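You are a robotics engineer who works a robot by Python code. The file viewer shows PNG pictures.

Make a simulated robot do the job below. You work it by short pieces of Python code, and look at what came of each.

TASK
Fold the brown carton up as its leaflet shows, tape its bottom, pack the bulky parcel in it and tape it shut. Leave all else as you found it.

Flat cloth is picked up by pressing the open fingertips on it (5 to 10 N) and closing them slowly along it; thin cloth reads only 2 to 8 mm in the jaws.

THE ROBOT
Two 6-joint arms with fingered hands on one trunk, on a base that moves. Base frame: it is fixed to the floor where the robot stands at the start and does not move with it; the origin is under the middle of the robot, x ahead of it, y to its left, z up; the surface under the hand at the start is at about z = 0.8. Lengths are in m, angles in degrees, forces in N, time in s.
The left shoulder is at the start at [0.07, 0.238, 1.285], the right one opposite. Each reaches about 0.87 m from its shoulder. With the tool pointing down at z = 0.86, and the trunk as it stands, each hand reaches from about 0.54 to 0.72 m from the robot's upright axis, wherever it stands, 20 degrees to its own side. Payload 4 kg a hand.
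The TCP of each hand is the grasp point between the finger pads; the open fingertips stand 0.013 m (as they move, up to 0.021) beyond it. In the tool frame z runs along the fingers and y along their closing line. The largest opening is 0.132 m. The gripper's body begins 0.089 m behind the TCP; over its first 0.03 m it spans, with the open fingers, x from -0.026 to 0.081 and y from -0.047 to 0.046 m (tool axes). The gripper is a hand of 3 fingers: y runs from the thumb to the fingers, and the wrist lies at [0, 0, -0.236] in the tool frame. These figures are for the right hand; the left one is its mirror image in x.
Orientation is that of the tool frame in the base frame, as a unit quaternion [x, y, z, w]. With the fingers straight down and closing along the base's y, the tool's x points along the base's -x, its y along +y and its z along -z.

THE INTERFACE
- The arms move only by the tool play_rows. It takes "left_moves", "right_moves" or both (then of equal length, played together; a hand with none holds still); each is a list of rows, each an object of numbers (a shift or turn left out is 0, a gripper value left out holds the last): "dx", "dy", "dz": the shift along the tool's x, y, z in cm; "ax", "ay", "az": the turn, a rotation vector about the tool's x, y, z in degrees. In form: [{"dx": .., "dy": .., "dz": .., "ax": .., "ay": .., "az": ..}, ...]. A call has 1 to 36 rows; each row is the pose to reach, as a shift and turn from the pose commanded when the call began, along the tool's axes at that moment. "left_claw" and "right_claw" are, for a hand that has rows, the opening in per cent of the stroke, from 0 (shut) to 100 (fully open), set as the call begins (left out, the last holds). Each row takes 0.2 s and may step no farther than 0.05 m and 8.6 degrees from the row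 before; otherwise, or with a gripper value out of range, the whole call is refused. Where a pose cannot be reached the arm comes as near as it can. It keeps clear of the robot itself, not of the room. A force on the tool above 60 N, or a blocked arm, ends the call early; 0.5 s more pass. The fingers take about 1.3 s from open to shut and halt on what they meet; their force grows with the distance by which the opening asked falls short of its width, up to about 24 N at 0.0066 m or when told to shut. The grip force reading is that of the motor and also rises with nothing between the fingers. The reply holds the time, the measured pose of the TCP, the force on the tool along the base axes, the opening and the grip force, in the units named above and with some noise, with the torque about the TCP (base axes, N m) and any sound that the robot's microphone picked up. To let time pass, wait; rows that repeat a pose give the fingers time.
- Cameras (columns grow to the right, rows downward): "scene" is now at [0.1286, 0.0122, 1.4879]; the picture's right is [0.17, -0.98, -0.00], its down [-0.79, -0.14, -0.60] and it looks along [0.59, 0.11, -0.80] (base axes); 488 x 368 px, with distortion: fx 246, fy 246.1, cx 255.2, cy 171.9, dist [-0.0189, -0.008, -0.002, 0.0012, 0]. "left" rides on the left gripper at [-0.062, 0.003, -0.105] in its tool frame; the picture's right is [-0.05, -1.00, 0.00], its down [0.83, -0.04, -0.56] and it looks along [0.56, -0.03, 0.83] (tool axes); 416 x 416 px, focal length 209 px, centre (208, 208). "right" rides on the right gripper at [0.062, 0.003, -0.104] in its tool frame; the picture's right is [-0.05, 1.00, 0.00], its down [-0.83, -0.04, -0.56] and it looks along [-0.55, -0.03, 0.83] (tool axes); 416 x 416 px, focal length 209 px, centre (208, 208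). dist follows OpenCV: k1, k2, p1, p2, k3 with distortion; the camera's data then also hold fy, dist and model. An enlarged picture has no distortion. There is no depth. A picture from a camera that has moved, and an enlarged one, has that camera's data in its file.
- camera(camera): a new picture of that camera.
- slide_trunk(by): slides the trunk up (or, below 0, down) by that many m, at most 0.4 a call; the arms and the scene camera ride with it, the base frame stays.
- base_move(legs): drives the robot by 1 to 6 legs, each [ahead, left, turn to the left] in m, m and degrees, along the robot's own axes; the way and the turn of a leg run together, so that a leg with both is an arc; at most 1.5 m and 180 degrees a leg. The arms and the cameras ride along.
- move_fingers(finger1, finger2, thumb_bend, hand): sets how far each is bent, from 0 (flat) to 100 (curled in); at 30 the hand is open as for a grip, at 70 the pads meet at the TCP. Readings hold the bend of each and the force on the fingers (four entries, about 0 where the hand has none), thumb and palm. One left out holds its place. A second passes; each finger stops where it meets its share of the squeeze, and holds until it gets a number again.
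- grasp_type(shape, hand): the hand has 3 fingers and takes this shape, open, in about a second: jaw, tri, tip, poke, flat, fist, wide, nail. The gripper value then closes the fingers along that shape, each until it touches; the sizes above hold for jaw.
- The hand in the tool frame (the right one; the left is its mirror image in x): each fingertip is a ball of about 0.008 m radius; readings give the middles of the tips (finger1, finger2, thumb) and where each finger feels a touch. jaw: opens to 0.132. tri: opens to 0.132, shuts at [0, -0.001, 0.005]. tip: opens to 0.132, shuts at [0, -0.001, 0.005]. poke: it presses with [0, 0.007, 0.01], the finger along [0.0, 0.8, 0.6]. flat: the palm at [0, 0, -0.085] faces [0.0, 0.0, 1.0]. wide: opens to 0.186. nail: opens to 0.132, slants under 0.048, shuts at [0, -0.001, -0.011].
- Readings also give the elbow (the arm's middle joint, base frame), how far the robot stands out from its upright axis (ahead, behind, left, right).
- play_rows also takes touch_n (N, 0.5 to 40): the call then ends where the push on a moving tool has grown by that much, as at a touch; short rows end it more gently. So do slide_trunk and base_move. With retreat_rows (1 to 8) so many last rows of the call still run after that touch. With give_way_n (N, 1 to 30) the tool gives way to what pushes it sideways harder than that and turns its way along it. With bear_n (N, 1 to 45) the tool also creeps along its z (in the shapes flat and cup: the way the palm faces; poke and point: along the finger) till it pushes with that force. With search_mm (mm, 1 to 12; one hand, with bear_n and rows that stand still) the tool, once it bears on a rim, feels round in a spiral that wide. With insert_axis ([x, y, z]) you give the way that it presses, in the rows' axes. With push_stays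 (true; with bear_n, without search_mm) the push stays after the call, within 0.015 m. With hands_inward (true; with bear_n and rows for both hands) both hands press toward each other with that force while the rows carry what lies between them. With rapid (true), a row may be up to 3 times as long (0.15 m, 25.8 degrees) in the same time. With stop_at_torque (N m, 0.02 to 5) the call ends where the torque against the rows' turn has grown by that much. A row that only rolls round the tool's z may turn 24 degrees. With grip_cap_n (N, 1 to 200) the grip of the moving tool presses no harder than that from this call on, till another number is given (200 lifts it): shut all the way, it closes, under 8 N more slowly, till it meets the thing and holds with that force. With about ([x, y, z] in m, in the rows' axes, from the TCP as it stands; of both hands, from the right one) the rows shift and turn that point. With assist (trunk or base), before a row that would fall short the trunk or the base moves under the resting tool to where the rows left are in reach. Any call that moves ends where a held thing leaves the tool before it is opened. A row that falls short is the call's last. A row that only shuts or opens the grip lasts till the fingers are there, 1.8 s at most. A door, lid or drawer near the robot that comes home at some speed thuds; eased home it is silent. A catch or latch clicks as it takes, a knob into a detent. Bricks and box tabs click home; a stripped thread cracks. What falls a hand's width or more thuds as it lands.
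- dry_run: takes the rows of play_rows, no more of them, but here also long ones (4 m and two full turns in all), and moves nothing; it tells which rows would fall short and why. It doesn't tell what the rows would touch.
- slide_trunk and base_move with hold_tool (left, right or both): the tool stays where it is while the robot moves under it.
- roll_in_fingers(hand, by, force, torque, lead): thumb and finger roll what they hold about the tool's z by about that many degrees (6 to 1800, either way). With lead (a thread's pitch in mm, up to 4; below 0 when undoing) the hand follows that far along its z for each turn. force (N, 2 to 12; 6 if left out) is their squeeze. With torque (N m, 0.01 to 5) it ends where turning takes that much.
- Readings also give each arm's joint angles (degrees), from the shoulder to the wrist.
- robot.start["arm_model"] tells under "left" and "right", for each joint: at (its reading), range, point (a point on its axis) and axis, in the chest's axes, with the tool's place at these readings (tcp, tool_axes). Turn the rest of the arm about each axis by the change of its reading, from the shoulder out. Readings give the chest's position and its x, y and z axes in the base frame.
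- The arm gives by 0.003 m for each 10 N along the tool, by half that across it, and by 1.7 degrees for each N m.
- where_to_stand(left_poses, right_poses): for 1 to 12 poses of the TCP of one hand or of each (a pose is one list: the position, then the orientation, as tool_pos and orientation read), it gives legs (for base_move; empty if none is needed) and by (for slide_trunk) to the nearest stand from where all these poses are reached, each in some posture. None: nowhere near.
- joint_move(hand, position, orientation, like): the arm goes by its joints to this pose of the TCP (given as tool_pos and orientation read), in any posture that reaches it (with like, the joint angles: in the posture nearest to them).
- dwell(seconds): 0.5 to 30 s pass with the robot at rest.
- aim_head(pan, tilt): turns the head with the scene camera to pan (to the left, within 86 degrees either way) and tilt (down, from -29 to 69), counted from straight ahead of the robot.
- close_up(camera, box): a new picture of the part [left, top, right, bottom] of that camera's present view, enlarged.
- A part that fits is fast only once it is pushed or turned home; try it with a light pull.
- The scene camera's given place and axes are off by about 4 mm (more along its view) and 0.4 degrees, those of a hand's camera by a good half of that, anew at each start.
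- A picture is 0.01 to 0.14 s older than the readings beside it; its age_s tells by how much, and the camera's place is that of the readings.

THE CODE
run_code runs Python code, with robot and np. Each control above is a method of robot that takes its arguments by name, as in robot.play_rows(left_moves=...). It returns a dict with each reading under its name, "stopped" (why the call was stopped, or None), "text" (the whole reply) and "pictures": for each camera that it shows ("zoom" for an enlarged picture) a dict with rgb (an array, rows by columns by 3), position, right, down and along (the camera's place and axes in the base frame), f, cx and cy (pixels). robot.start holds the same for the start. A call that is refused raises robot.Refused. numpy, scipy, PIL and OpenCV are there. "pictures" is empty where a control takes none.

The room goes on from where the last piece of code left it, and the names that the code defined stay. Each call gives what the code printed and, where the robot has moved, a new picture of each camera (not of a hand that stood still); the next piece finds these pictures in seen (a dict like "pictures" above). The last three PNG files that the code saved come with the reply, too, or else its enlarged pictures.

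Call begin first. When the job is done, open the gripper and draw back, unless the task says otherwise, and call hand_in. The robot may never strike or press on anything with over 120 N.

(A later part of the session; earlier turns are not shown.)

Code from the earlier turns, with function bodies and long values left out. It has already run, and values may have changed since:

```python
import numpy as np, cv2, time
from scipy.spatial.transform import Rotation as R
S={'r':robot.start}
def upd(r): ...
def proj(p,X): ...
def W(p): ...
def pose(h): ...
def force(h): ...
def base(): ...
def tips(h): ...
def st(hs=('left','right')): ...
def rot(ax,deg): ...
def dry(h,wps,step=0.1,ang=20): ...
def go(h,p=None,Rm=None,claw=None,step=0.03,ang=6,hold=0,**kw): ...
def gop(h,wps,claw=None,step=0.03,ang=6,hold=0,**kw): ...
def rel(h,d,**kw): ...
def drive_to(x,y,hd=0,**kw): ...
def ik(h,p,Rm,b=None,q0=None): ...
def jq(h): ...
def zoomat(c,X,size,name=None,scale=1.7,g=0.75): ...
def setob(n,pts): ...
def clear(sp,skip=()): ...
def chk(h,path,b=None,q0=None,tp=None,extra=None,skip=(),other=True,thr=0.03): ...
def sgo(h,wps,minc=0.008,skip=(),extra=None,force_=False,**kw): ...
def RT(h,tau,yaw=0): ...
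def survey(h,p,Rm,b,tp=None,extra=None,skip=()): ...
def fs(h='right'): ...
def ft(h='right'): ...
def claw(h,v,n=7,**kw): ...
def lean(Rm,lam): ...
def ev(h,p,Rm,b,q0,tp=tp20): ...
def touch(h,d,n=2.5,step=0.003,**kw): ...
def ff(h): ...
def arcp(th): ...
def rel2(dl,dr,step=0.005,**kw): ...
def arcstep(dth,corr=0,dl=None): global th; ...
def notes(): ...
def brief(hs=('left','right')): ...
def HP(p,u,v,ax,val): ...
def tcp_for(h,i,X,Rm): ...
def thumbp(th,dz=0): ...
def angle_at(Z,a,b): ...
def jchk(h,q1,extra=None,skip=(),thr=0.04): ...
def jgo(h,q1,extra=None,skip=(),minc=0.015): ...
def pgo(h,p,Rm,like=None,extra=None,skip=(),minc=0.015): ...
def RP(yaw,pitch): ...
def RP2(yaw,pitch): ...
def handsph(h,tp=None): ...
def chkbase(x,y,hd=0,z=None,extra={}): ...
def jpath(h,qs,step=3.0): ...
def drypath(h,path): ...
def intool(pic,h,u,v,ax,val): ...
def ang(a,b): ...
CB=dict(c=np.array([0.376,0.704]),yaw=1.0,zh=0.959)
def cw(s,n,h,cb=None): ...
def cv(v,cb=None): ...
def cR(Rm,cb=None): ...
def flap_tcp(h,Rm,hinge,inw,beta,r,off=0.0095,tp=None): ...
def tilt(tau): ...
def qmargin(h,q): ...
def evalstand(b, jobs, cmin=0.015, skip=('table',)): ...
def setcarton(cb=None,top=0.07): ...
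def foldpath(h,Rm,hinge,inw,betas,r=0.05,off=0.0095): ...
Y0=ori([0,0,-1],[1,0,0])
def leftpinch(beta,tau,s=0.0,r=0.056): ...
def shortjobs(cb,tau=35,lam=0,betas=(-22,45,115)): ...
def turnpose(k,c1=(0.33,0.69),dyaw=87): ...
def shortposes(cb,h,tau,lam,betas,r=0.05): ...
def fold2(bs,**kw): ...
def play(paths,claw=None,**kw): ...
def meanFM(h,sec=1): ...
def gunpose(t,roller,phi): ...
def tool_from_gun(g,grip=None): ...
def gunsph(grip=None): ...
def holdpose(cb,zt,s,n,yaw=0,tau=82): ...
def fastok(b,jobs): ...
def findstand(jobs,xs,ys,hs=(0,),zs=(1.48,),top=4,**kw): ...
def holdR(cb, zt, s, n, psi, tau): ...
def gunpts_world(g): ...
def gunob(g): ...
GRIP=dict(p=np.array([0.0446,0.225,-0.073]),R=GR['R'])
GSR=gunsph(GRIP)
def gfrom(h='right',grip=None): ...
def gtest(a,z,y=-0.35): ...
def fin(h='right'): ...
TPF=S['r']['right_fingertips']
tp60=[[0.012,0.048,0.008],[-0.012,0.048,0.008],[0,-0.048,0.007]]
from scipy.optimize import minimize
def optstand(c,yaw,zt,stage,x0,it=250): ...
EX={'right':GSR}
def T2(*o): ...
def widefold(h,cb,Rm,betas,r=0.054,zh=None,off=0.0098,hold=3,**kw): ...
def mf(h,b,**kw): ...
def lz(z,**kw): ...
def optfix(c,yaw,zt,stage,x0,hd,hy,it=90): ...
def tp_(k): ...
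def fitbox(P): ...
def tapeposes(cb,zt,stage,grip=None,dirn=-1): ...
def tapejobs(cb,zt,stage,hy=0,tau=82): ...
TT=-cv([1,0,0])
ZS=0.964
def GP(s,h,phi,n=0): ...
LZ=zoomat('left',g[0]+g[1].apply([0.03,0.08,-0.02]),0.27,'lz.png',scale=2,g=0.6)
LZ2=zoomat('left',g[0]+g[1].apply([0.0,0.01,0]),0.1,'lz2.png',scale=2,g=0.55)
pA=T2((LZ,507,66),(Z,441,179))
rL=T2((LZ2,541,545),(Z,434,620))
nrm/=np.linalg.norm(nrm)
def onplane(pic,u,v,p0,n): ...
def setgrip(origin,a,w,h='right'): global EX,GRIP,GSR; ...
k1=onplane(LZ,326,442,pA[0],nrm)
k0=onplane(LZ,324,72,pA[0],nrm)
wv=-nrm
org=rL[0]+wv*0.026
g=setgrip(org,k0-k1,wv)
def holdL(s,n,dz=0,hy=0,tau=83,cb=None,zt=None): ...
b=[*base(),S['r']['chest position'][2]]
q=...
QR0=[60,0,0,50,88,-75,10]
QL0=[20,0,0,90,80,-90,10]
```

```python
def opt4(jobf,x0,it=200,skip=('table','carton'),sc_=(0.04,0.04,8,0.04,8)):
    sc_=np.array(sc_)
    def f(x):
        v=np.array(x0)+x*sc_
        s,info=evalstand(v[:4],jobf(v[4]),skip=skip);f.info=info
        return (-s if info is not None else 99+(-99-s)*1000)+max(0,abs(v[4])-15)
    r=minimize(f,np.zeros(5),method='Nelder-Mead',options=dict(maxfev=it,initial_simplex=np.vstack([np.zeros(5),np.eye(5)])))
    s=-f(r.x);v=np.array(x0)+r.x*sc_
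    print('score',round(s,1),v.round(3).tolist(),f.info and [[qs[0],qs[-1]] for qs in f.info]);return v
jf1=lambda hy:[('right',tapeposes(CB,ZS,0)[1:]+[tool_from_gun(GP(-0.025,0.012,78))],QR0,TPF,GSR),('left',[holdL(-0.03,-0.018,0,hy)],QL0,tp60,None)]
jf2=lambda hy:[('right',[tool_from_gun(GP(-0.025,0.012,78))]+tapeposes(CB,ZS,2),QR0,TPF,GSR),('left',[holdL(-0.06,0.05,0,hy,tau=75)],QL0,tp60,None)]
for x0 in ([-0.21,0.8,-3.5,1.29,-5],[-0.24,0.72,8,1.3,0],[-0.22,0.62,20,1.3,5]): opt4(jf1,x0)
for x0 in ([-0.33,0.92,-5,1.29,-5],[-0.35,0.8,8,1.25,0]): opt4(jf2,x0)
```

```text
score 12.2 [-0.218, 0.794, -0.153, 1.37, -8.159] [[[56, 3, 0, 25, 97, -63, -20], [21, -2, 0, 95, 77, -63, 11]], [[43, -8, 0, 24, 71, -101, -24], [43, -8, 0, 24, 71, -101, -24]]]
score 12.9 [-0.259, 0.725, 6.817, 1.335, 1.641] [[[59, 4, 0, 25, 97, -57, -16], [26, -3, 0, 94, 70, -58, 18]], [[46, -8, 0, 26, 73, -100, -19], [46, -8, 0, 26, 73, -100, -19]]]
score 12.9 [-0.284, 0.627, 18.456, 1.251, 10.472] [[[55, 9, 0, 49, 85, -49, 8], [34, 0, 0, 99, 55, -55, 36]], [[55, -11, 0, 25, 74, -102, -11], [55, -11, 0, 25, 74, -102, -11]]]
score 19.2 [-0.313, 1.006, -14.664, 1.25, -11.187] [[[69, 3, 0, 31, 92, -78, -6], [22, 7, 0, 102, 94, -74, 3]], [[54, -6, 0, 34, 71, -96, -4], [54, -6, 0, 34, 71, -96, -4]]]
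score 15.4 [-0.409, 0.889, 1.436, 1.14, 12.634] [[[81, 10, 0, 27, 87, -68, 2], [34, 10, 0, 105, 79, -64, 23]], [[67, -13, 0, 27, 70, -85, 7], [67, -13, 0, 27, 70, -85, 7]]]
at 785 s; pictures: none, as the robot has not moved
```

```python
print(evalstand([-0.24,0.765,3,1.33],jf1(-4),skip=('table','carton')))
sgo('left',[(np.array([0.33,0.93,1.07]),rot([0,0,1],-10)*tilt(-90)*Y0)],claw=60)
w=tool_from_gun(GP(-0.14,0.06,80));print(dry('right',[w]).split('\n')[0])
gop('right',[w],step=0.015,ang=4);st(('right',))
pb=pose('right')[0]
drive_to(-0.24,0.765,3,hold_tool='right');print(base(),S['r']['stopped'],pose('right')[0]-pb)
upd(robot.slide_trunk(by=1.33-S['r']['chest position'][2],hold_tool='both'));print(pose('right')[0]-pb)
st();fin()
```

```text
(np.float64(10.871308611379945), [[[57, 3, 0, 31, 94, -60, -12], [53, 3, 0, 38, 91, -60, -4], [51, 3, 0, 53, 85, -60, 9], [33, 0, 0, 85, 77, -60, 13], [26, -2, 0, 96, 72, -62, 18]], [[41, -9, 0, 35, 73, -103, -15]]])
every row is in reach
t 789.1 stopped None base [-0.212, 0.767, -3.5] chest z 1.2897
  right [0.5197, 0.7429, 1.2594] x [-0.25, 0.09, 0.97] y [0.83, -0.49, 0.26] z [0.49, 0.87, 0.05] F [-0.2, 0.6, -3.4] M [0.24, -0.03, -0.01] gap 0.0001 gf 0.1 ff [9.0, 0.7, 0.0, 0.1, 0.0, 12.2] J [51.1, -4.9, 0.0, 70.0, 73.4, -64.3, 18.3]
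[-0.23816577  0.76896344  2.9       ] None [-0.00018682 -0.00417434 -0.0006    ]
[-9.51808597e-05 -4.21437310e-03 -9.00000000e-04]
t 793.5 stopped None base [-0.238, 0.769, 2.9] chest z 1.3277
  left [0.2817, 0.9833, 1.0718] x [0.0, -0.01, -1.0] y [1.0, -0.07, 0.0] z [-0.07, -1.0, 0.01] F [0.0, -0.4, 0.5] M [-0.01, -0.03, -0.03] gap 0.0779 gf 0.2 ff [0.1, 0.0, 0.1, 0.0, 0.1, 0.1] J [31.0, 21.3, 0.0, 59.5, 109.2, -107.6, 2.2]
  right [0.5196, 0.7387, 1.2585] x [-0.24, 0.09, 0.97] y [0.83, -0.49, 0.26] z [0.5, 0.87, 0.04] F [0.8, -0.0, -3.8] M [0.31, -0.02, 0.01] gap 0.0001 gf 0.0 ff [9.2, 0.5, 0.0, 0.0, 0.0, 12.4] J [48.1, 3.7, 0.0, 68.4, 80.0, -60.8, 13.9]
    [9.2, 0.5, 0.0, 0.0, 0.0, 12.4] [[0.0122, -0.0319, -0.079], [-0.0116, -0.0315, -0.079], [0.0001, 0.0072, -0.005]] [[0.0119, 0.0011, -0.0556], [-0.011, -0.0017, -0.0554], None]
at 794 s; pictures: scene, right, left
```

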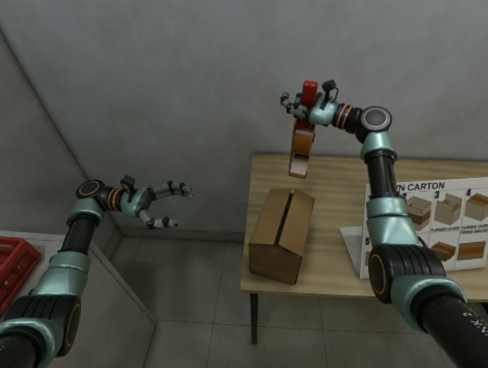

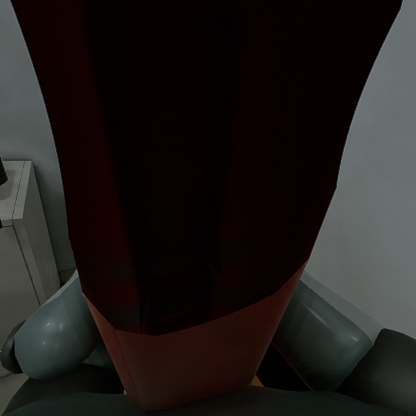

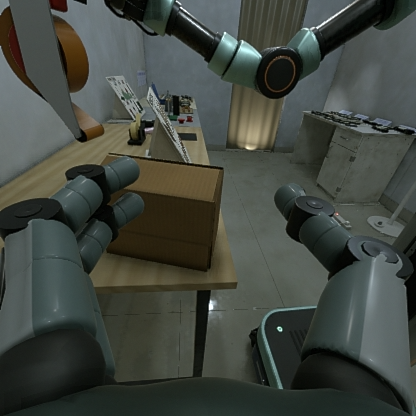

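```python
tp60=S['r']['left_fingertips'];print(tp60)
tp60=[tp60[1],tp60[0],tp60[2]]  # lower finger first
w1=holdL(-0.032,0.08,0.06,-4);w2=holdL(-0.032,-0.021,0.045,-4)
print(dry('left',[w1,w2,holdL(-0.032,-0.021,-0.005,-4)]).split('\n')[0])
sgo('left',[w1,w2],skip=('carton',),step=0.015);brief('left')
Z=zoomat('scene',cw(0,0,0.01),0.36,'z.png',scale=2)
```

```text
[[-0.0123, 0.0471, 0.0049], [0.0124, 0.0466, 0.0051], [0.0002, -0.0494, 0.005]]
every row is in reach
798.6  l [0.269, 0.7196, 1.0305] F[-0.6, 0.5, -0.1] ff[0.0, 0.0, 0.1]
at 799 s; pictures: scene, left, z.png
```

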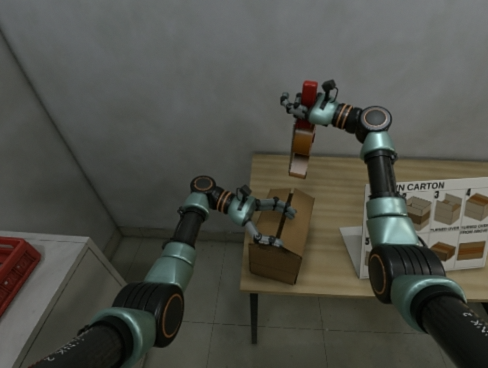

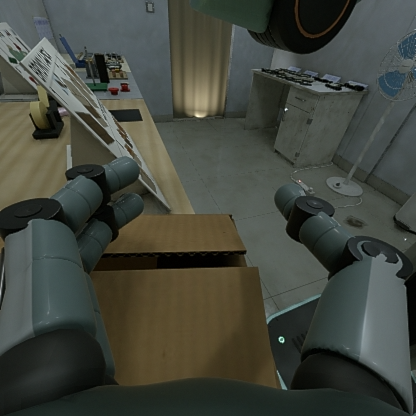

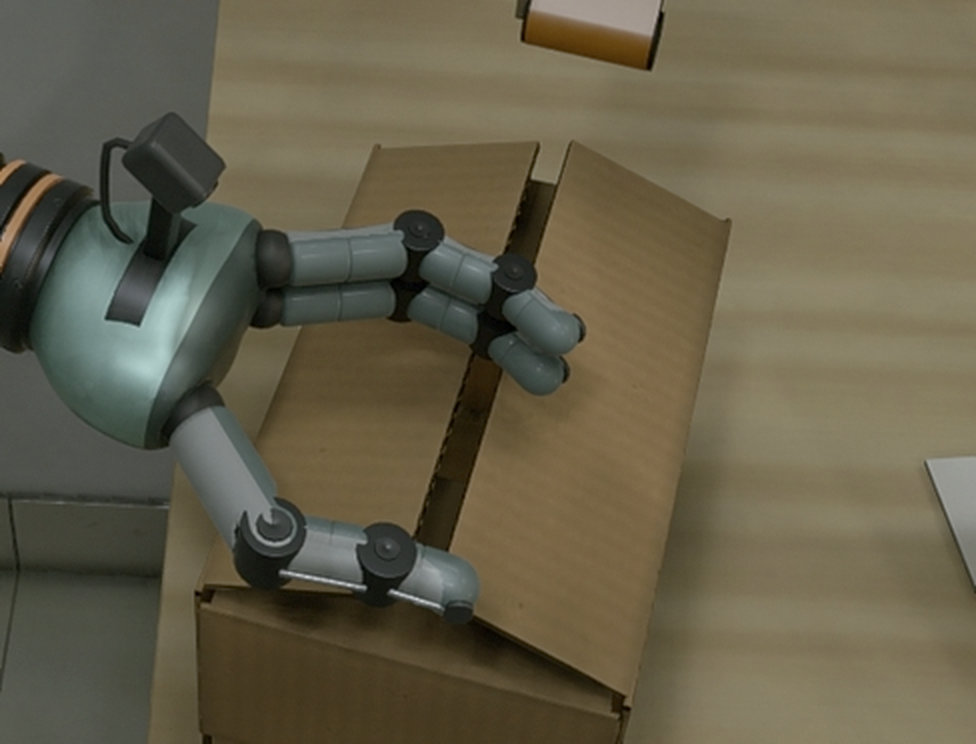

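```python
go('left',*holdL(-0.032,-0.021,0.022,-4),step=0.005,hold=1);brief('left')
for k in range(14):
    rel('left',[0,0,-0.004 if force('left')[2]<6 else -0.002],step=0.004,hold=1);print(round(tips('left')[1][2]-0.008,4),end=' ');brief('left')
    if force('left')[2]>11: break
print(meanFM('left',0.5),tips('left').round(4))
Z=zoomat('scene',cw(0,0,0.01),0.36,'z.png',scale=2)
```

```text
800.3  l [0.2656, 0.72, 1.0056] F[0.8, -0.2, 1.8] ff[0.1, 2.3, 0.0]   
0.9808 801.2  l [0.2664, 0.7203, 1.0012] F[0.6, 0.2, 2.8] ff[0.1, 3.1, 0.1]   
0.9772 802.1  l [0.2669, 0.7206, 0.9975] F[0.1, -0.3, 3.0] ff[0.0, 3.8, 0.1]   
0.9746 803.0  l [0.2671, 0.7216, 0.995] F[-0.3, -0.3, 2.6] ff[0.1, 3.8, 0.0]   
0.9679 803.9  l [0.2666, 0.7208, 0.9891] F[-0.5, -0.6, 3.9] ff[0.0, 4.2, 0.1]   
0.9661 804.8  l [0.2671, 0.7208, 0.9868] F[-0.3, -1.1, 5.3] ff[0.0, 5.2, 0.0]   
0.9615 805.7  l [0.2673, 0.7193, 0.9813] F[-0.4, 0.5, 6.6] ff[0.1, 6.0, 0.0]   
0.9613 806.6  l [0.2678, 0.7218, 0.981] F[-0.6, -0.5, 6.4] ff[0.0, 6.5, 0.0]   
0.9608 807.5  l [0.267, 0.7198, 0.9805] F[-1.1, -0.4, 8.6] ff[0.0, 9.2, 0.0]   
0.9606 808.4  l [0.2668, 0.7199, 0.98] F[-2.0, -0.6, 11.6] ff[0.1, 12.2, 0.0]   
(array([-1.69,  0.29, 12.47]), array([-0.219, -0.526, -0.04 ])) [[0.3089 0.6984 0.9928]
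 [0.3106 0.701  0.9686]
 [0.2186 0.7317 0.978 ]]
at 809 s; pictures: scene, left, z.png
```

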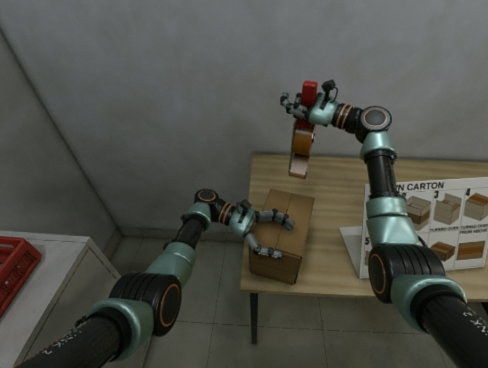

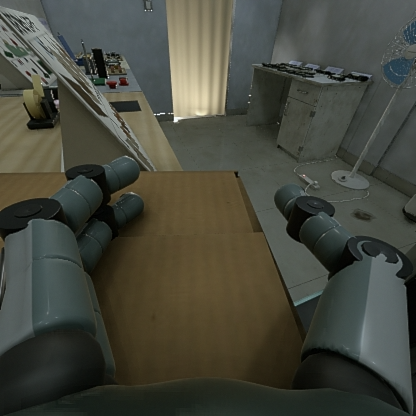

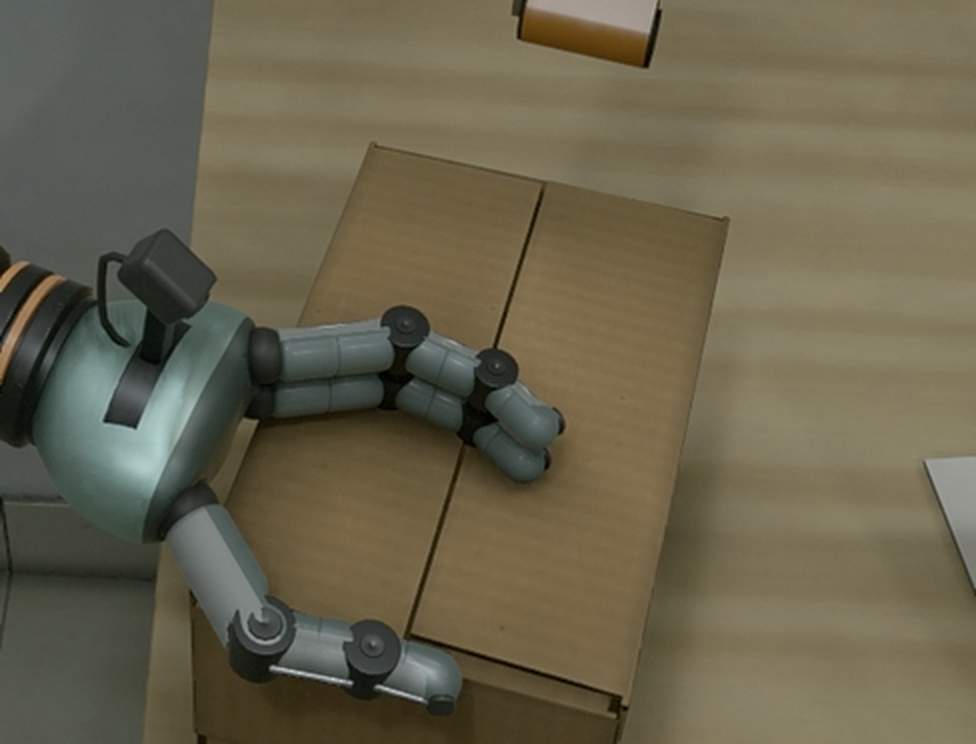

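```python
for zz in (0.962,):
    sf,sn=HP(Z,545,182,2,zz),HP(Z,410,635,2,zz);print(sf,sn,ang(sn,sf))
    fl,fr,nr=HP(Z,372,143,2,zz),HP(Z,730,219,2,zz),HP(Z,629,708,2,zz);print(fl,fr,nr,ang(fr,fl),ang(nr,fr))
g=gfrom();print('roller model',g[0],g[1].apply([0,0,1]))
Zr=zoomat('scene',g[0]+[0,0,-0.03],0.24,'z.png',scale=2)
for w_ in (-0.026,0,0.026): print(proj(Zr,g[0]+g[1].apply([0,0,w_]))[0]*2)
print(proj(Zr,sf)[0]*2)
```

```text
[0.4491 0.6859 0.962 ] [0.2448 0.7408 0.962 ] (np.float64(-15.0), np.float64(0.2115))
[0.4669 0.7553 0.962 ] [0.4333 0.6143 0.962 ] [0.2231 0.6718 0.962 ] (np.float64(76.6), np.float64(0.1449)) (np.float64(-15.3), np.float64(0.2179))
roller model [0.47901786 0.67301564 1.02710445] [-2.71855921e-01 -9.62337905e-01  3.39349140e-04]
[397.18235395 265.69865205]
[504.96336078 289.54174695]
[614.51174378 313.77581721]
[429.41846039 568.68108847]
at 809 s; pictures: z.png
```

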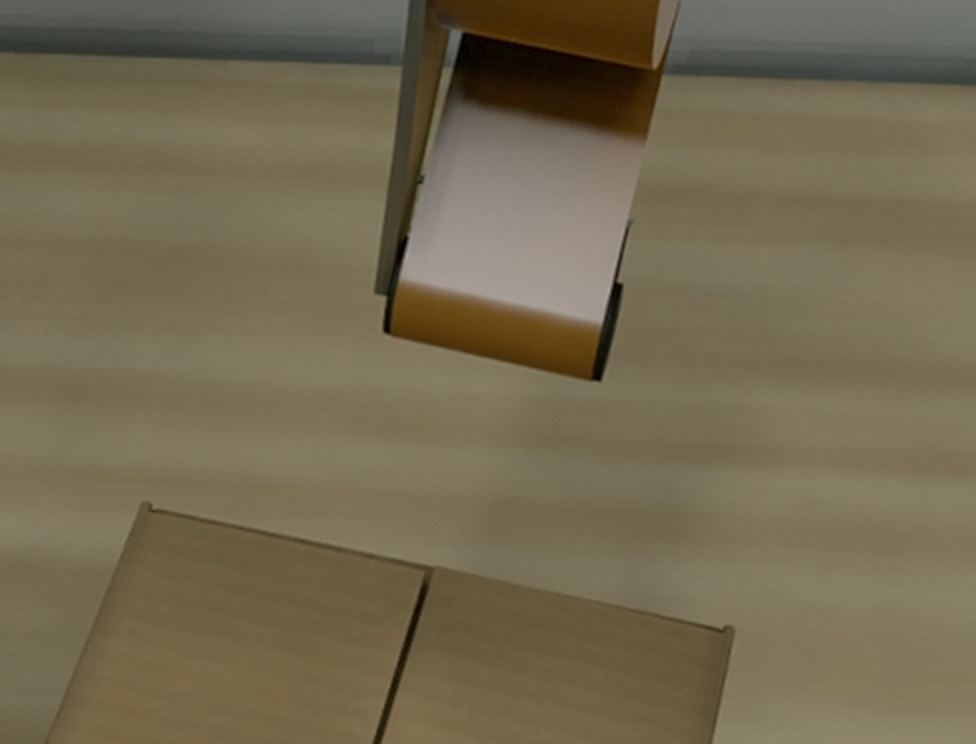

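```python
CB['c']=np.array([0.347,0.7133]);CB['yaw']=-15.0;ZS=0.963;TT=-cv([1,0,0]);NN=cv([0,1,0])
def GP(s,h,phi,n=0,dy=0):
    t=rot([0,0,1],dy).apply(TT);return gunpose(t,np.array([*CB['c'],ZS])+TT*s+NN*n+[0,0,h],phi)
def gstate():
    g=gfrom();d=g[0]-np.array([*CB['c'],ZS]);a=g[1].apply([0,1,0])
    return d@TT,d[2],np.degrees(np.arctan2(a[2],a@TT)),d@NN
FG=np.array([0,0,-4.1])
def gread(tag='',sec=0.6):
    upd(robot.dwell(seconds=sec));r=S['r']
    F=W(r['right_mean force'])-FG;M=pose('right')[1].inv().apply(W(r['right_moment']));FL=W(r['left_mean force'])
    s,h,ph,n=gstate();f=ff('right')
    print('%s s %.4f h %.4f phi %.1f n %.4f | Ft %.1f Fn %.1f Fz %.1f | M %s ff %s | L t %.1f n %.1f z %.1f'%(tag,s,h,ph,n,F@TT,F@NN,F[2],M.round(2).tolist(),[f[0],f[1],f[5]],FL@TT,FL@NN,FL[2]),(r['stopped'] or '')[:60],notes() or '')
    return np.array([F@TT,F@NN,F[2]])
def gto(s,h,phi,n=0,dy=0,step=0.006,**kw):
    r=go('right',*tool_from_gun(GP(s,h,phi,n,dy)),step=step,ang=2.5,**kw)
    if r['stopped'] or notes(): print('  >>',r['stopped'],notes())
    return r
print(dry('right',[tool_from_gun(GP(-0.15,0.03,88,0,1)),tool_from_gun(GP(-0.15,-0.047,88,0,1))]).split('\n')[0])
gto(-0.15,0.03,88,0,1);gread()
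gto(-0.15,-0.047,88,0,1,touch_n=2.5);gread();gread()
Zr=zoomat('scene',cw(0.11,0,0.02),0.3,'z.png',scale=2)
```

```text
every row is in reach
 s -0.1499 h 0.0289 phi 88.2 n 0.0028 | Ft 0.1 Fn 0.1 Fz -0.4 | M [-0.05, 0.28, 0.07] ff [8.5, 0.6, 12.2] | L t 2.8 n 0.0 z 13.0  
 s -0.1507 h -0.0466 phi 87.9 n -0.0005 | Ft -0.3 Fn 0.1 Fz -0.3 | M [-0.08, 0.28, 0.03] ff [8.5, 0.7, 12.4] | L t 3.2 n -0.1 z 12.6  
 s -0.1507 h -0.0465 phi 87.9 n -0.0007 | Ft -0.2 Fn 0.3 Fz -0.2 | M [-0.01, 0.27, 0.08] ff [8.3, 0.7, 12.3] | L t 2.8 n -0.5 z 12.9
at 817 s; pictures: scene, right, z.png
```

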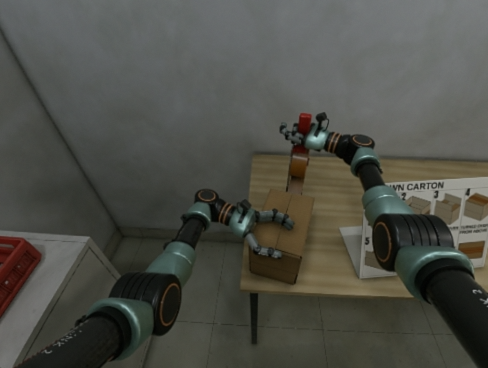

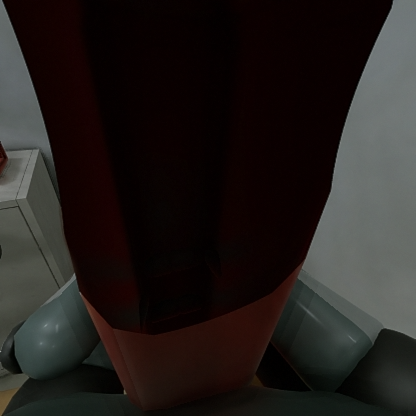

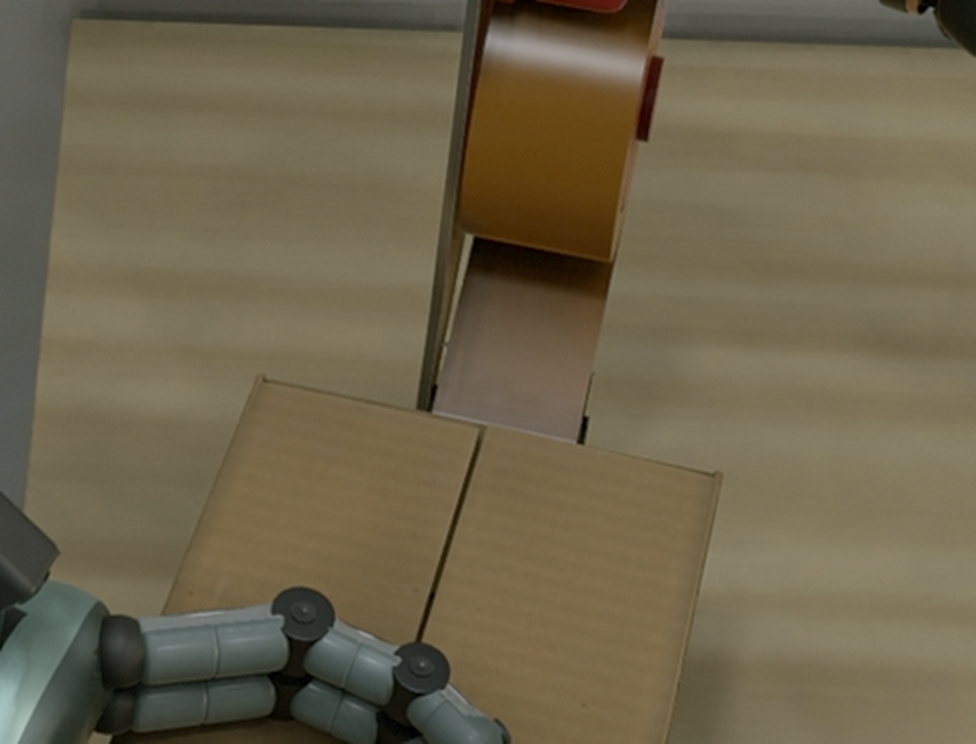

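```python
g=gfrom()
for w_ in (-0.026,0,0.026): print(proj(Zr,g[0]+g[1].apply([0,0,w_]))[0]*2,proj(Zr,g[0]+g[1].apply([0.0256,0.0103,w_]))[0]*2)
print(proj(Zr,cw(0.106,0,0.004))[0]*2)
Fs=[]
for k in range(3): Fs.append(W(upd(robot.dwell(seconds=1))['right_mean force']))
FG=np.mean(Fs,0);print(FG)
for s in (-0.135,-0.128,-0.122,-0.116,-0.110,-0.104):
    gto(s,-0.047,88,0.001,1,step=0.003);F=gread()
    if F[0]<-1.5: break
Zr=zoomat('scene',cw(0.11,0,0.02),0.3,'z.png',scale=2)
```

```text
[422.70360212 409.44661682] [440.52443821 334.97667986]
[499.33610918 425.93035136] [516.3621169  350.77007911]
[577.0043979  442.63688365] [593.2125399  366.77438508]
[483.54625337 423.20401344]
[-0.08606074 -0.03878995 -3.97666667]
 s -0.1361 h -0.0474 phi 87.8 n 0.0010 | Ft -0.2 Fn -0.2 Fz -0.4 | M [-0.02, 0.3, 0.05] ff [8.4, 0.7, 12.3] | L t 3.0 n -0.5 z 12.6  
 s -0.1277 h -0.0471 phi 88.1 n 0.0001 | Ft 0.2 Fn -0.1 Fz -0.0 | M [-0.02, 0.3, 0.06] ff [8.3, 0.8, 12.3] | L t 3.0 n -0.1 z 12.9  
 s -0.1213 h -0.0476 phi 87.8 n 0.0026 | Ft -0.5 Fn 0.1 Fz 0.1 | M [-0.02, 0.31, -0.04] ff [7.0, 1.0, 12.1] | L t 3.2 n -0.7 z 12.9  
 s -0.1160 h -0.0464 phi 88.1 n 0.0004 | Ft -1.0 Fn 0.4 Fz 0.2 | M [0.01, 0.32, -0.14] ff [5.4, 1.5, 11.9] | L t 3.2 n 0.0 z 12.9  
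 s -0.1108 h -0.0465 phi 88.0 n 0.0001 | Ft -1.5 Fn 0.1 Fz -0.3 | M [0.03, 0.37, -0.21] ff [4.2, 2.2, 11.7] | L t 3.1 n -0.5 z 12.5  
 s -0.1022 h -0.0463 phi 88.0 n 0.0029 | Ft -1.7 Fn 0.3 Fz -0.1 | M [0.04, 0.39, -0.21] ff [2.8, 3.7, 11.2] | L t 3.0 n -0.3 z 12.6
at 831 s; pictures: scene, right, z.png
```

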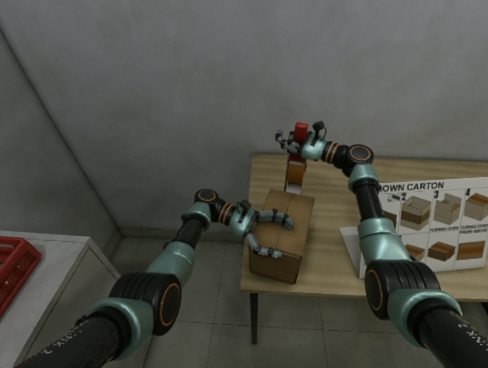

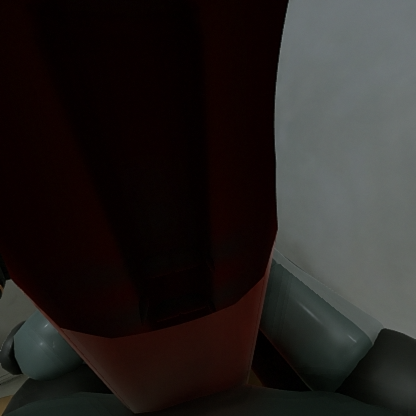

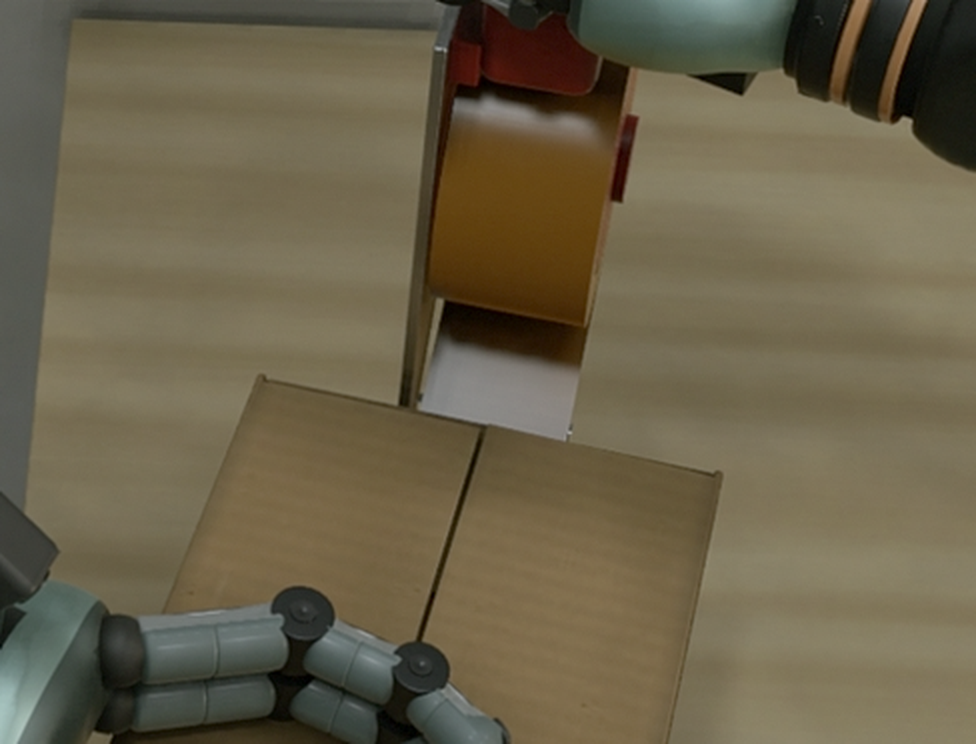

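```python
PIV=np.array([0.0356,0.228,0])
def GD(s,h,phi,de,n=0,dy=0):
    o,Rg=GP(s,h,phi,n,dy);pv=o+Rg.apply(PIV);t=rot([0,0,1],dy).apply(TT)
    R2=gunpose(t,o,phi+de)[1];return pv-R2.apply(PIV),R2
def gd(s,h,phi,de,n=0.001,dy=1,step=0.004,tag=None,**kw):
    r=go('right',*tool_from_gun(GD(s,h,phi,de,n,dy)),step=step,ang=1.5,**kw)
    if r['stopped'] or notes(): print('  >>',r['stopped'],notes())
    return gread('[%.3f %.3f %.0f %.0f]'%(s,h,phi,de))
for de in (8,11,14):
    F=gd(-0.125,-0.048,84,de)
    if F[0]<-3.2: break
DE=de
for h_ in (-0.044,-0.040,-0.035): F=gd(-0.125,h_,84,DE)
Zr=zoomat('scene',cw(0.11,0,0.02),0.3,'z.png',scale=2)
```

```text
[-0.125 -0.048 84 8] s -0.0937 h -0.0455 phi 92.0 n -0.0004 | Ft -1.7 Fn -0.2 Fz -0.0 | M [0.08, 0.43, -0.27] ff [1.9, 6.4, 10.9] | L t 2.7 n -0.1 z 12.3  
[-0.125 -0.048 84 11] s -0.0835 h -0.0420 phi 94.4 n 0.0005 | Ft -2.7 Fn 0.5 Fz 0.3 | M [0.1, 0.47, -0.35] ff [0.7, 10.4, 11.0] | L t 2.9 n -0.3 z 12.8  
[-0.125 -0.048 84 14] s -0.0697 h -0.0376 phi 98.1 n -0.0024 | Ft -2.6 Fn 0.5 Fz 0.1 | M [0.14, 0.49, -0.48] ff [0.4, 15.5, 11.5] | L t 3.1 n 0.0 z 12.8  
[-0.125 -0.044 84 14] s -0.0715 h -0.0341 phi 98.0 n 0.0001 | Ft -2.8 Fn -0.1 Fz -0.3 | M [0.16, 0.41, -0.47] ff [0.5, 15.1, 12.2] | L t 2.8 n -0.2 z 12.8  
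[-0.125 -0.040 84 14] s -0.0689 h -0.0314 phi 98.0 n 0.0005 | Ft -2.7 Fn 0.3 Fz -0.4 | M [0.16, 0.46, -0.55] ff [0.4, 15.7, 12.1] | L t 3.0 n -0.3 z 12.5  
[-0.125 -0.035 84 14] s -0.0699 h -0.0261 phi 97.8 n -0.0001 | Ft -2.8 Fn 0.6 Fz -0.4 | M [0.12, 0.48, -0.48] ff [0.3, 15.0, 12.1] | L t 3.2 n -0.3 z 13.0
at 840 s; pictures: scene, right, z.png
```

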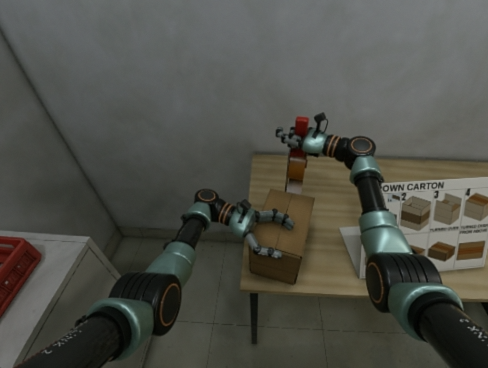

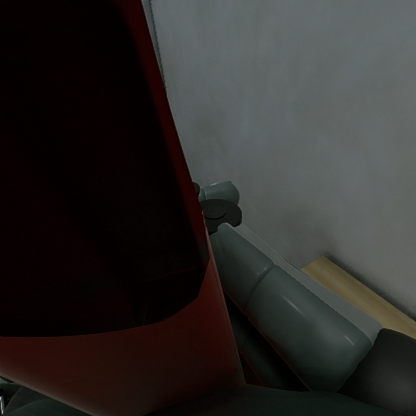

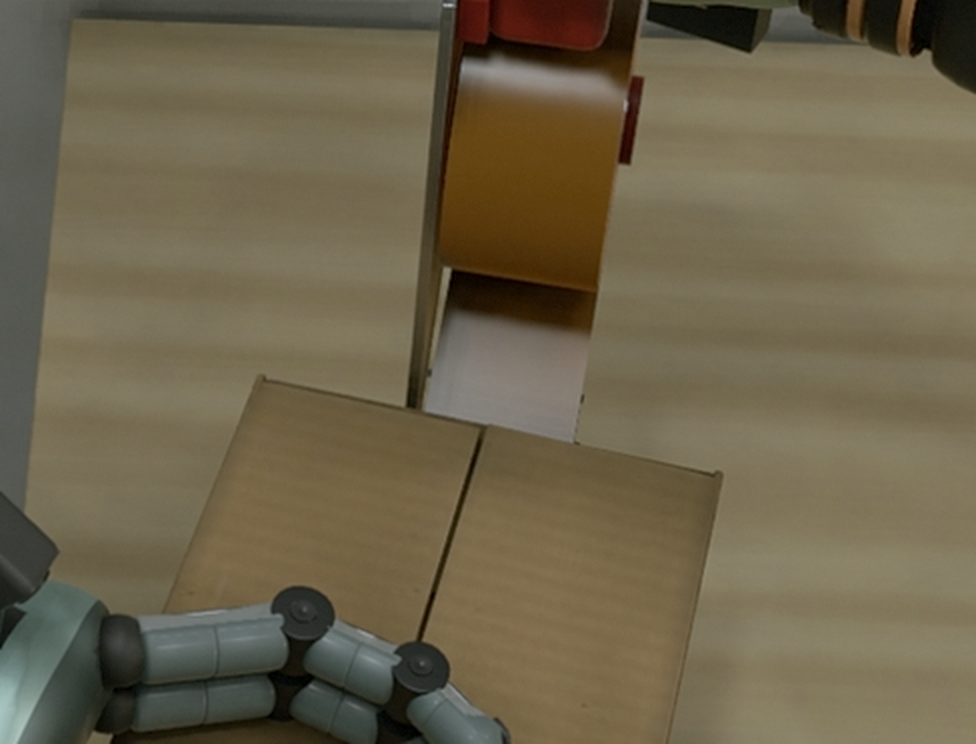

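```python
print(S['r']['text'][-400:])
for h_ in (-0.029,-0.023,-0.017): F=gd(-0.125,h_,84,DE)
Zr=zoomat('scene',cw(0.11,0,0.02),0.2,'z.png',scale=2)
```

```text
0.055], -]
right_joint angles: [45.4, 3.0, 0.0, 56.9, 83.0, -61.4, 17.2]
right_elbow: [-0.1309, 0.5216, 1.126]
trunk travel left (down, up): [-0.777, 0.163]
robot x, y, heading: [-0.5261, 0.6093, 26.5]
stands out: [0.775, 0.266, 0.3, 0.321]
chest position: [-0.5248, 0.6078, 1.3295]
chest axes: [[0.8928, 0.4505, -0.0025], [-0.4505, 0.8928, 0.0002], [0.0023, 0.0009, 1.0]]
head pan, tilt: [0.1, 41.9]
[-0.125 -0.029 84 14] s -0.0700 h -0.0179 phi 97.9 n -0.0001 | Ft -2.9 Fn 0.2 Fz -0.6 | M [0.15, 0.45, -0.49] ff [0.4, 15.3, 12.2] | L t 2.8 n 0.3 z 13.1  
[-0.125 -0.023 84 14] s -0.0688 h -0.0135 phi 98.0 n 0.0021 | Ft -3.1 Fn 0.7 Fz 0.6 | M [0.17, 0.37, -0.53] ff [0.3, 16.5, 12.2] | L t 3.4 n -0.4 z 12.8  
[-0.125 -0.017 84 14] s -0.0700 h -0.0103 phi 98.1 n -0.0012 | Ft -2.6 Fn 0.4 Fz 0.3 | M [0.16, 0.49, -0.46] ff [0.5, 15.9, 12.2] | L t 2.7 n -0.5 z 12.9
at 845 s; pictures: scene, right, z.png
```

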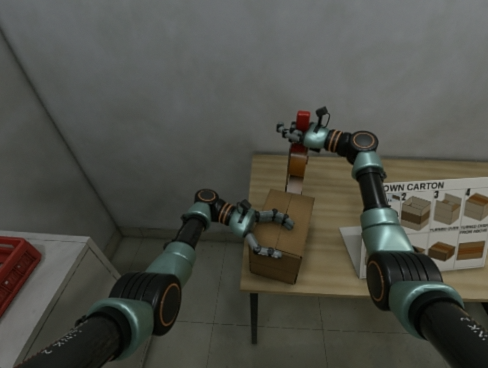

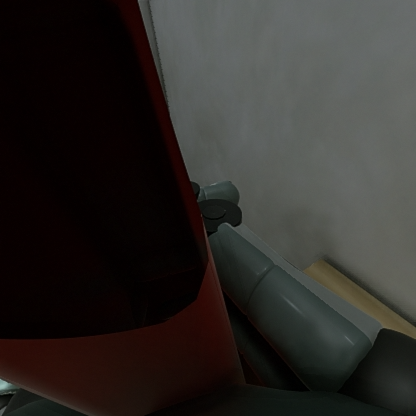

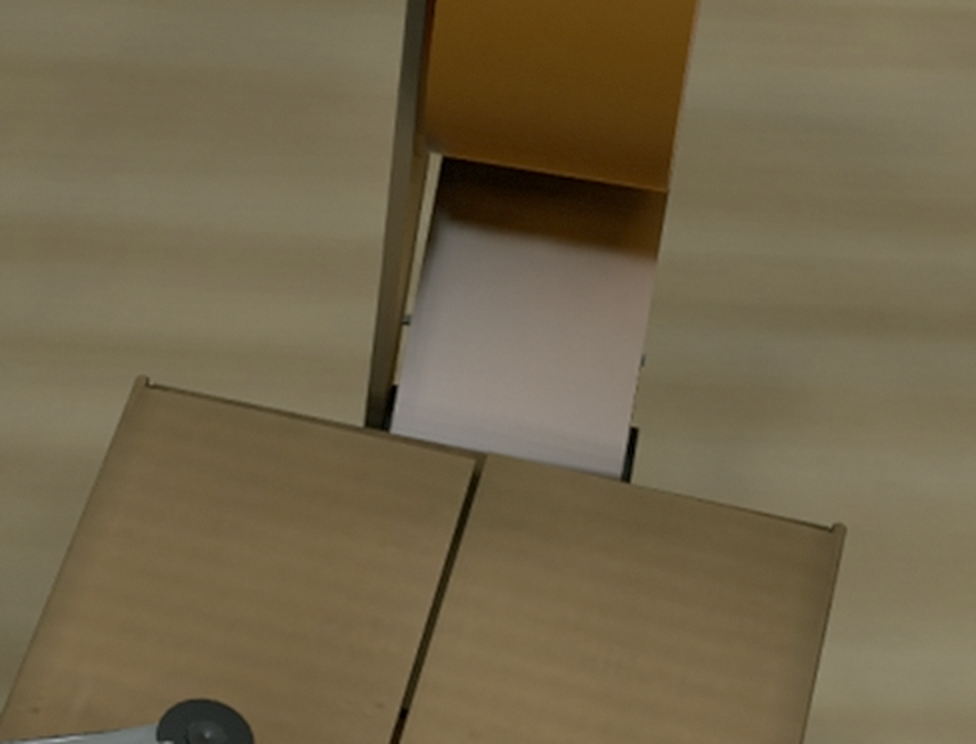

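```python
for de in (9,4,0): F=gd(-0.125,-0.017,84,de)
for h_ in (0.0,0.015,0.035): F=gd(-0.126,h_,84,-1)
Zr=zoomat('scene',cw(0.11,0,0.02),0.2,'z.png',scale=2)
```

```text
[-0.125 -0.017 84 9] s -0.0843 h -0.0090 phi 94.0 n 0.0016 | Ft -0.3 Fn 0.3 Fz -0.7 | M [-0.03, 0.29, 0.09] ff [1.6, 7.1, 12.2] | L t 2.8 n -0.5 z 12.7  
[-0.125 -0.017 84 4] s -0.1103 h -0.0164 phi 88.0 n 0.0006 | Ft -0.1 Fn 0.1 Fz -0.2 | M [-0.04, 0.25, 0.16] ff [2.4, 5.3, 12.3] | L t 2.5 n -0.6 z 12.5  
[-0.125 -0.017 84 0] s -0.1251 h -0.0168 phi 83.9 n -0.0007 | Ft 0.1 Fn 0.2 Fz -0.1 | M [-0.1, 0.26, 0.13] ff [2.6, 4.5, 12.3] | L t 2.4 n -0.7 z 12.4  
[-0.126 0.000 84 -1] s -0.1306 h -0.0009 phi 82.9 n 0.0040 | Ft -0.1 Fn 0.4 Fz 0.0 | M [-0.09, 0.29, 0.16] ff [3.3, 3.9, 12.3] | L t 2.2 n -0.5 z 12.3  
[-0.126 0.015 84 -1] s -0.1300 h 0.0163 phi 82.8 n 0.0004 | Ft -0.2 Fn -0.2 Fz -0.1 | M [-0.06, 0.24, 0.18] ff [3.4, 3.8, 12.4] | L t 2.5 n -0.5 z 12.3  
[-0.126 0.035 84 -1] s -0.1281 h 0.0350 phi 83.3 n -0.0002 | Ft -0.1 Fn 0.4 Fz -0.0 | M [-0.03, 0.25, 0.16] ff [3.5, 3.7, 12.2] | L t 2.0 n -0.2 z 12.4
at 856 s; pictures: scene, right, z.png
```

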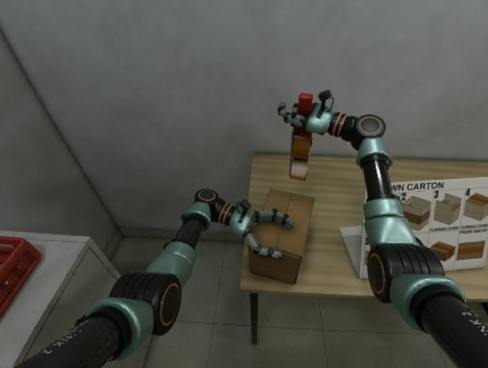

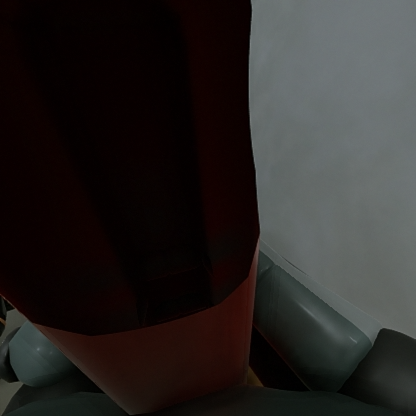

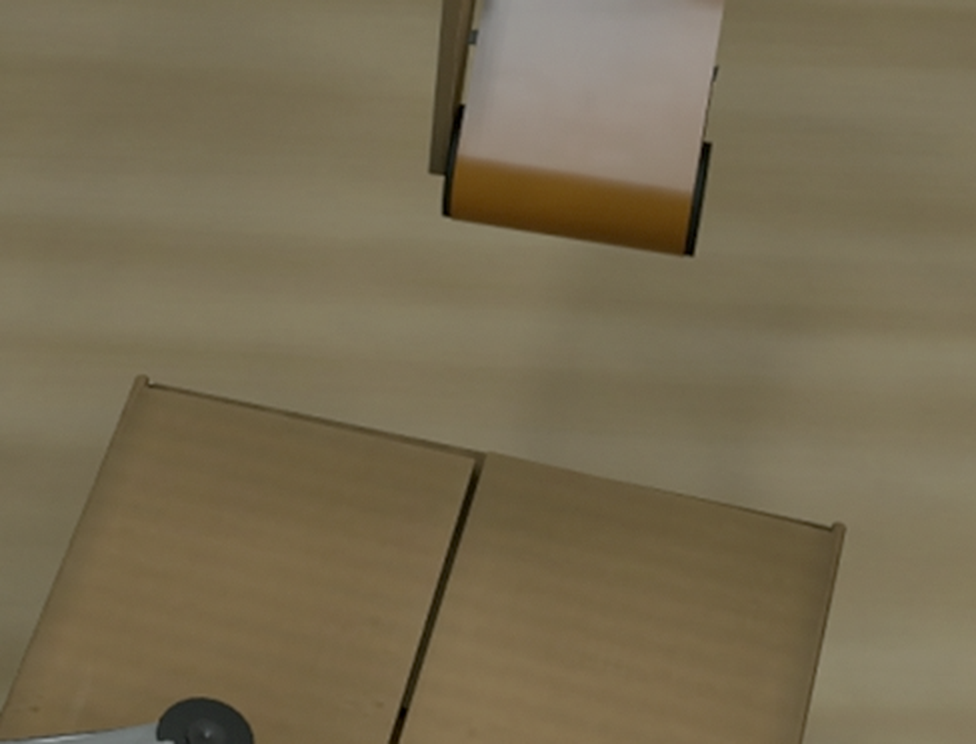

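```python
g=gfrom();zr=g[0][2]-0.009
a_,b_=HP(Zr,690,255,2,zr),HP(Zr,447,216,2,zr);print('roller',a_,b_,ang(a_,b_))
mid=(a_+b_)/2-np.array([*CB['c'],ZS]);print('s,n of lower silhouette',mid@TT,mid@NN,'model',gstate())
a_,b_=HP(Zr,838,528,2,0.962),HP(Zr,148,385,2,0.962);print('edge',ang(a_,b_))
print('model axis',ang([0,0],-g[1].apply([0,0,1])[:2]))
b=[*base(),S['r']['chest position'][2]]
for ph,de in ((90,16),(100,16),(110,14),(120,12)):
    print(ph,survey('right',*tool_from_gun(GD(-0.125,-0.048,ph,de)),b,tp=TPF))
```

```text
roller [0.4823 0.6443 0.989 ] [0.4911 0.6933 0.989 ] (np.float64(79.8), np.float64(0.0498))
s,n of lower silhouette -0.14645728543964504 -0.006826678669041359 model (np.float64(-0.12812635413578943), np.float64(0.03498482345065901), np.float64(83.31895684009409), np.float64(-0.0001999395773061568))
edge (np.float64(77.0), np.float64(0.1412))
model axis (np.float64(75.9), np.float64(1.0))
90 [([53, 3, 0, 40, 86, -61, 16], {}), ([53, 3, 0, 41, -94, 61, -164], {})]
100 []
110 []
120 []
at 856 s; pictures: none, as the robot has not moved
```

```python
KW=dict(n=0.006,dy=-2)
gd(-0.14,0.03,88,2,**KW);gd(-0.14,-0.048,88,2,step=0.008,touch_n=3,**KW)
gd(-0.125,-0.048,88,3,**KW)
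for de in (7,11,14,17,20,23):
    F=gd(-0.125,-0.048,88,de,**KW)
    if F[0]<-4.3 or max(ff('right')[:2])>27: break
DE=de;fin()
Zr=zoomat('scene',cw(0.11,0,0.02),0.2,'z.png',scale=2)
```

```text
[-0.140 0.030 88 2] s -0.1347 h 0.0310 phi 89.9 n 0.0056 | Ft -0.2 Fn -0.2 Fz -0.2 | M [-0.04, 0.27, 0.11] ff [3.6, 3.8, 12.4] | L t 2.0 n -0.3 z 12.4  
[-0.140 -0.048 88 2] s -0.1325 h -0.0461 phi 89.8 n 0.0069 | Ft 0.2 Fn 0.5 Fz 0.0 | M [-0.04, 0.27, 0.12] ff [3.8, 3.5, 12.5] | L t 2.0 n -0.3 z 12.3  
[-0.125 -0.048 88 3] s -0.1106 h -0.0466 phi 91.3 n 0.0086 | Ft 0.1 Fn 0.1 Fz -0.1 | M [-0.02, 0.28, 0.09] ff [3.9, 3.5, 12.6] | L t 1.9 n -0.5 z 12.7  
[-0.125 -0.048 88 7] s -0.0963 h -0.0436 phi 95.0 n 0.0057 | Ft 0.0 Fn 0.4 Fz 0.0 | M [0.04, 0.3, 0.07] ff [3.8, 3.8, 12.6] | L t 2.1 n -0.3 z 12.8  
[-0.125 -0.048 88 11] s -0.0856 h -0.0391 phi 98.3 n 0.0052 | Ft -1.6 Fn 0.5 Fz -0.1 | M [0.17, 0.38, -0.3] ff [2.0, 7.4, 12.7] | L t 2.2 n -0.6 z 12.8  
[-0.125 -0.048 88 14] s -0.0726 h -0.0361 phi 101.6 n 0.0100 | Ft -2.7 Fn -0.3 Fz -0.5 | M [0.29, 0.49, -0.52] ff [0.7, 14.7, 13.3] | L t 2.1 n 0.5 z 12.9  
[-0.125 -0.048 88 17] s -0.0607 h -0.0299 phi 104.6 n 0.0092 | Ft -3.8 Fn -0.0 Fz 0.2 | M [0.3, 0.46, -0.74] ff [0.3, 22.4, 13.2] | L t 2.3 n 0.3 z 13.0  
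[-0.125 -0.048 88 20] s -0.0528 h -0.0262 phi 107.2 n 0.0076 | Ft -5.3 Fn 0.4 Fz -0.1 | M [0.36, 0.64, -0.96] ff [0.1, 32.0, 13.6] | L t 2.5 n -0.3 z 13.6  
    [0.1, 32.0, 0.0, 0.0, 0.1, 13.6] [[0.0121, -0.0329, -0.0792], [-0.0116, -0.0315, -0.079], [0.0005, 0.005, -0.0049]] [None, [-0.0133, 0.0008, -0.0548], None]
at 874 s; pictures: scene, right, z.png
```

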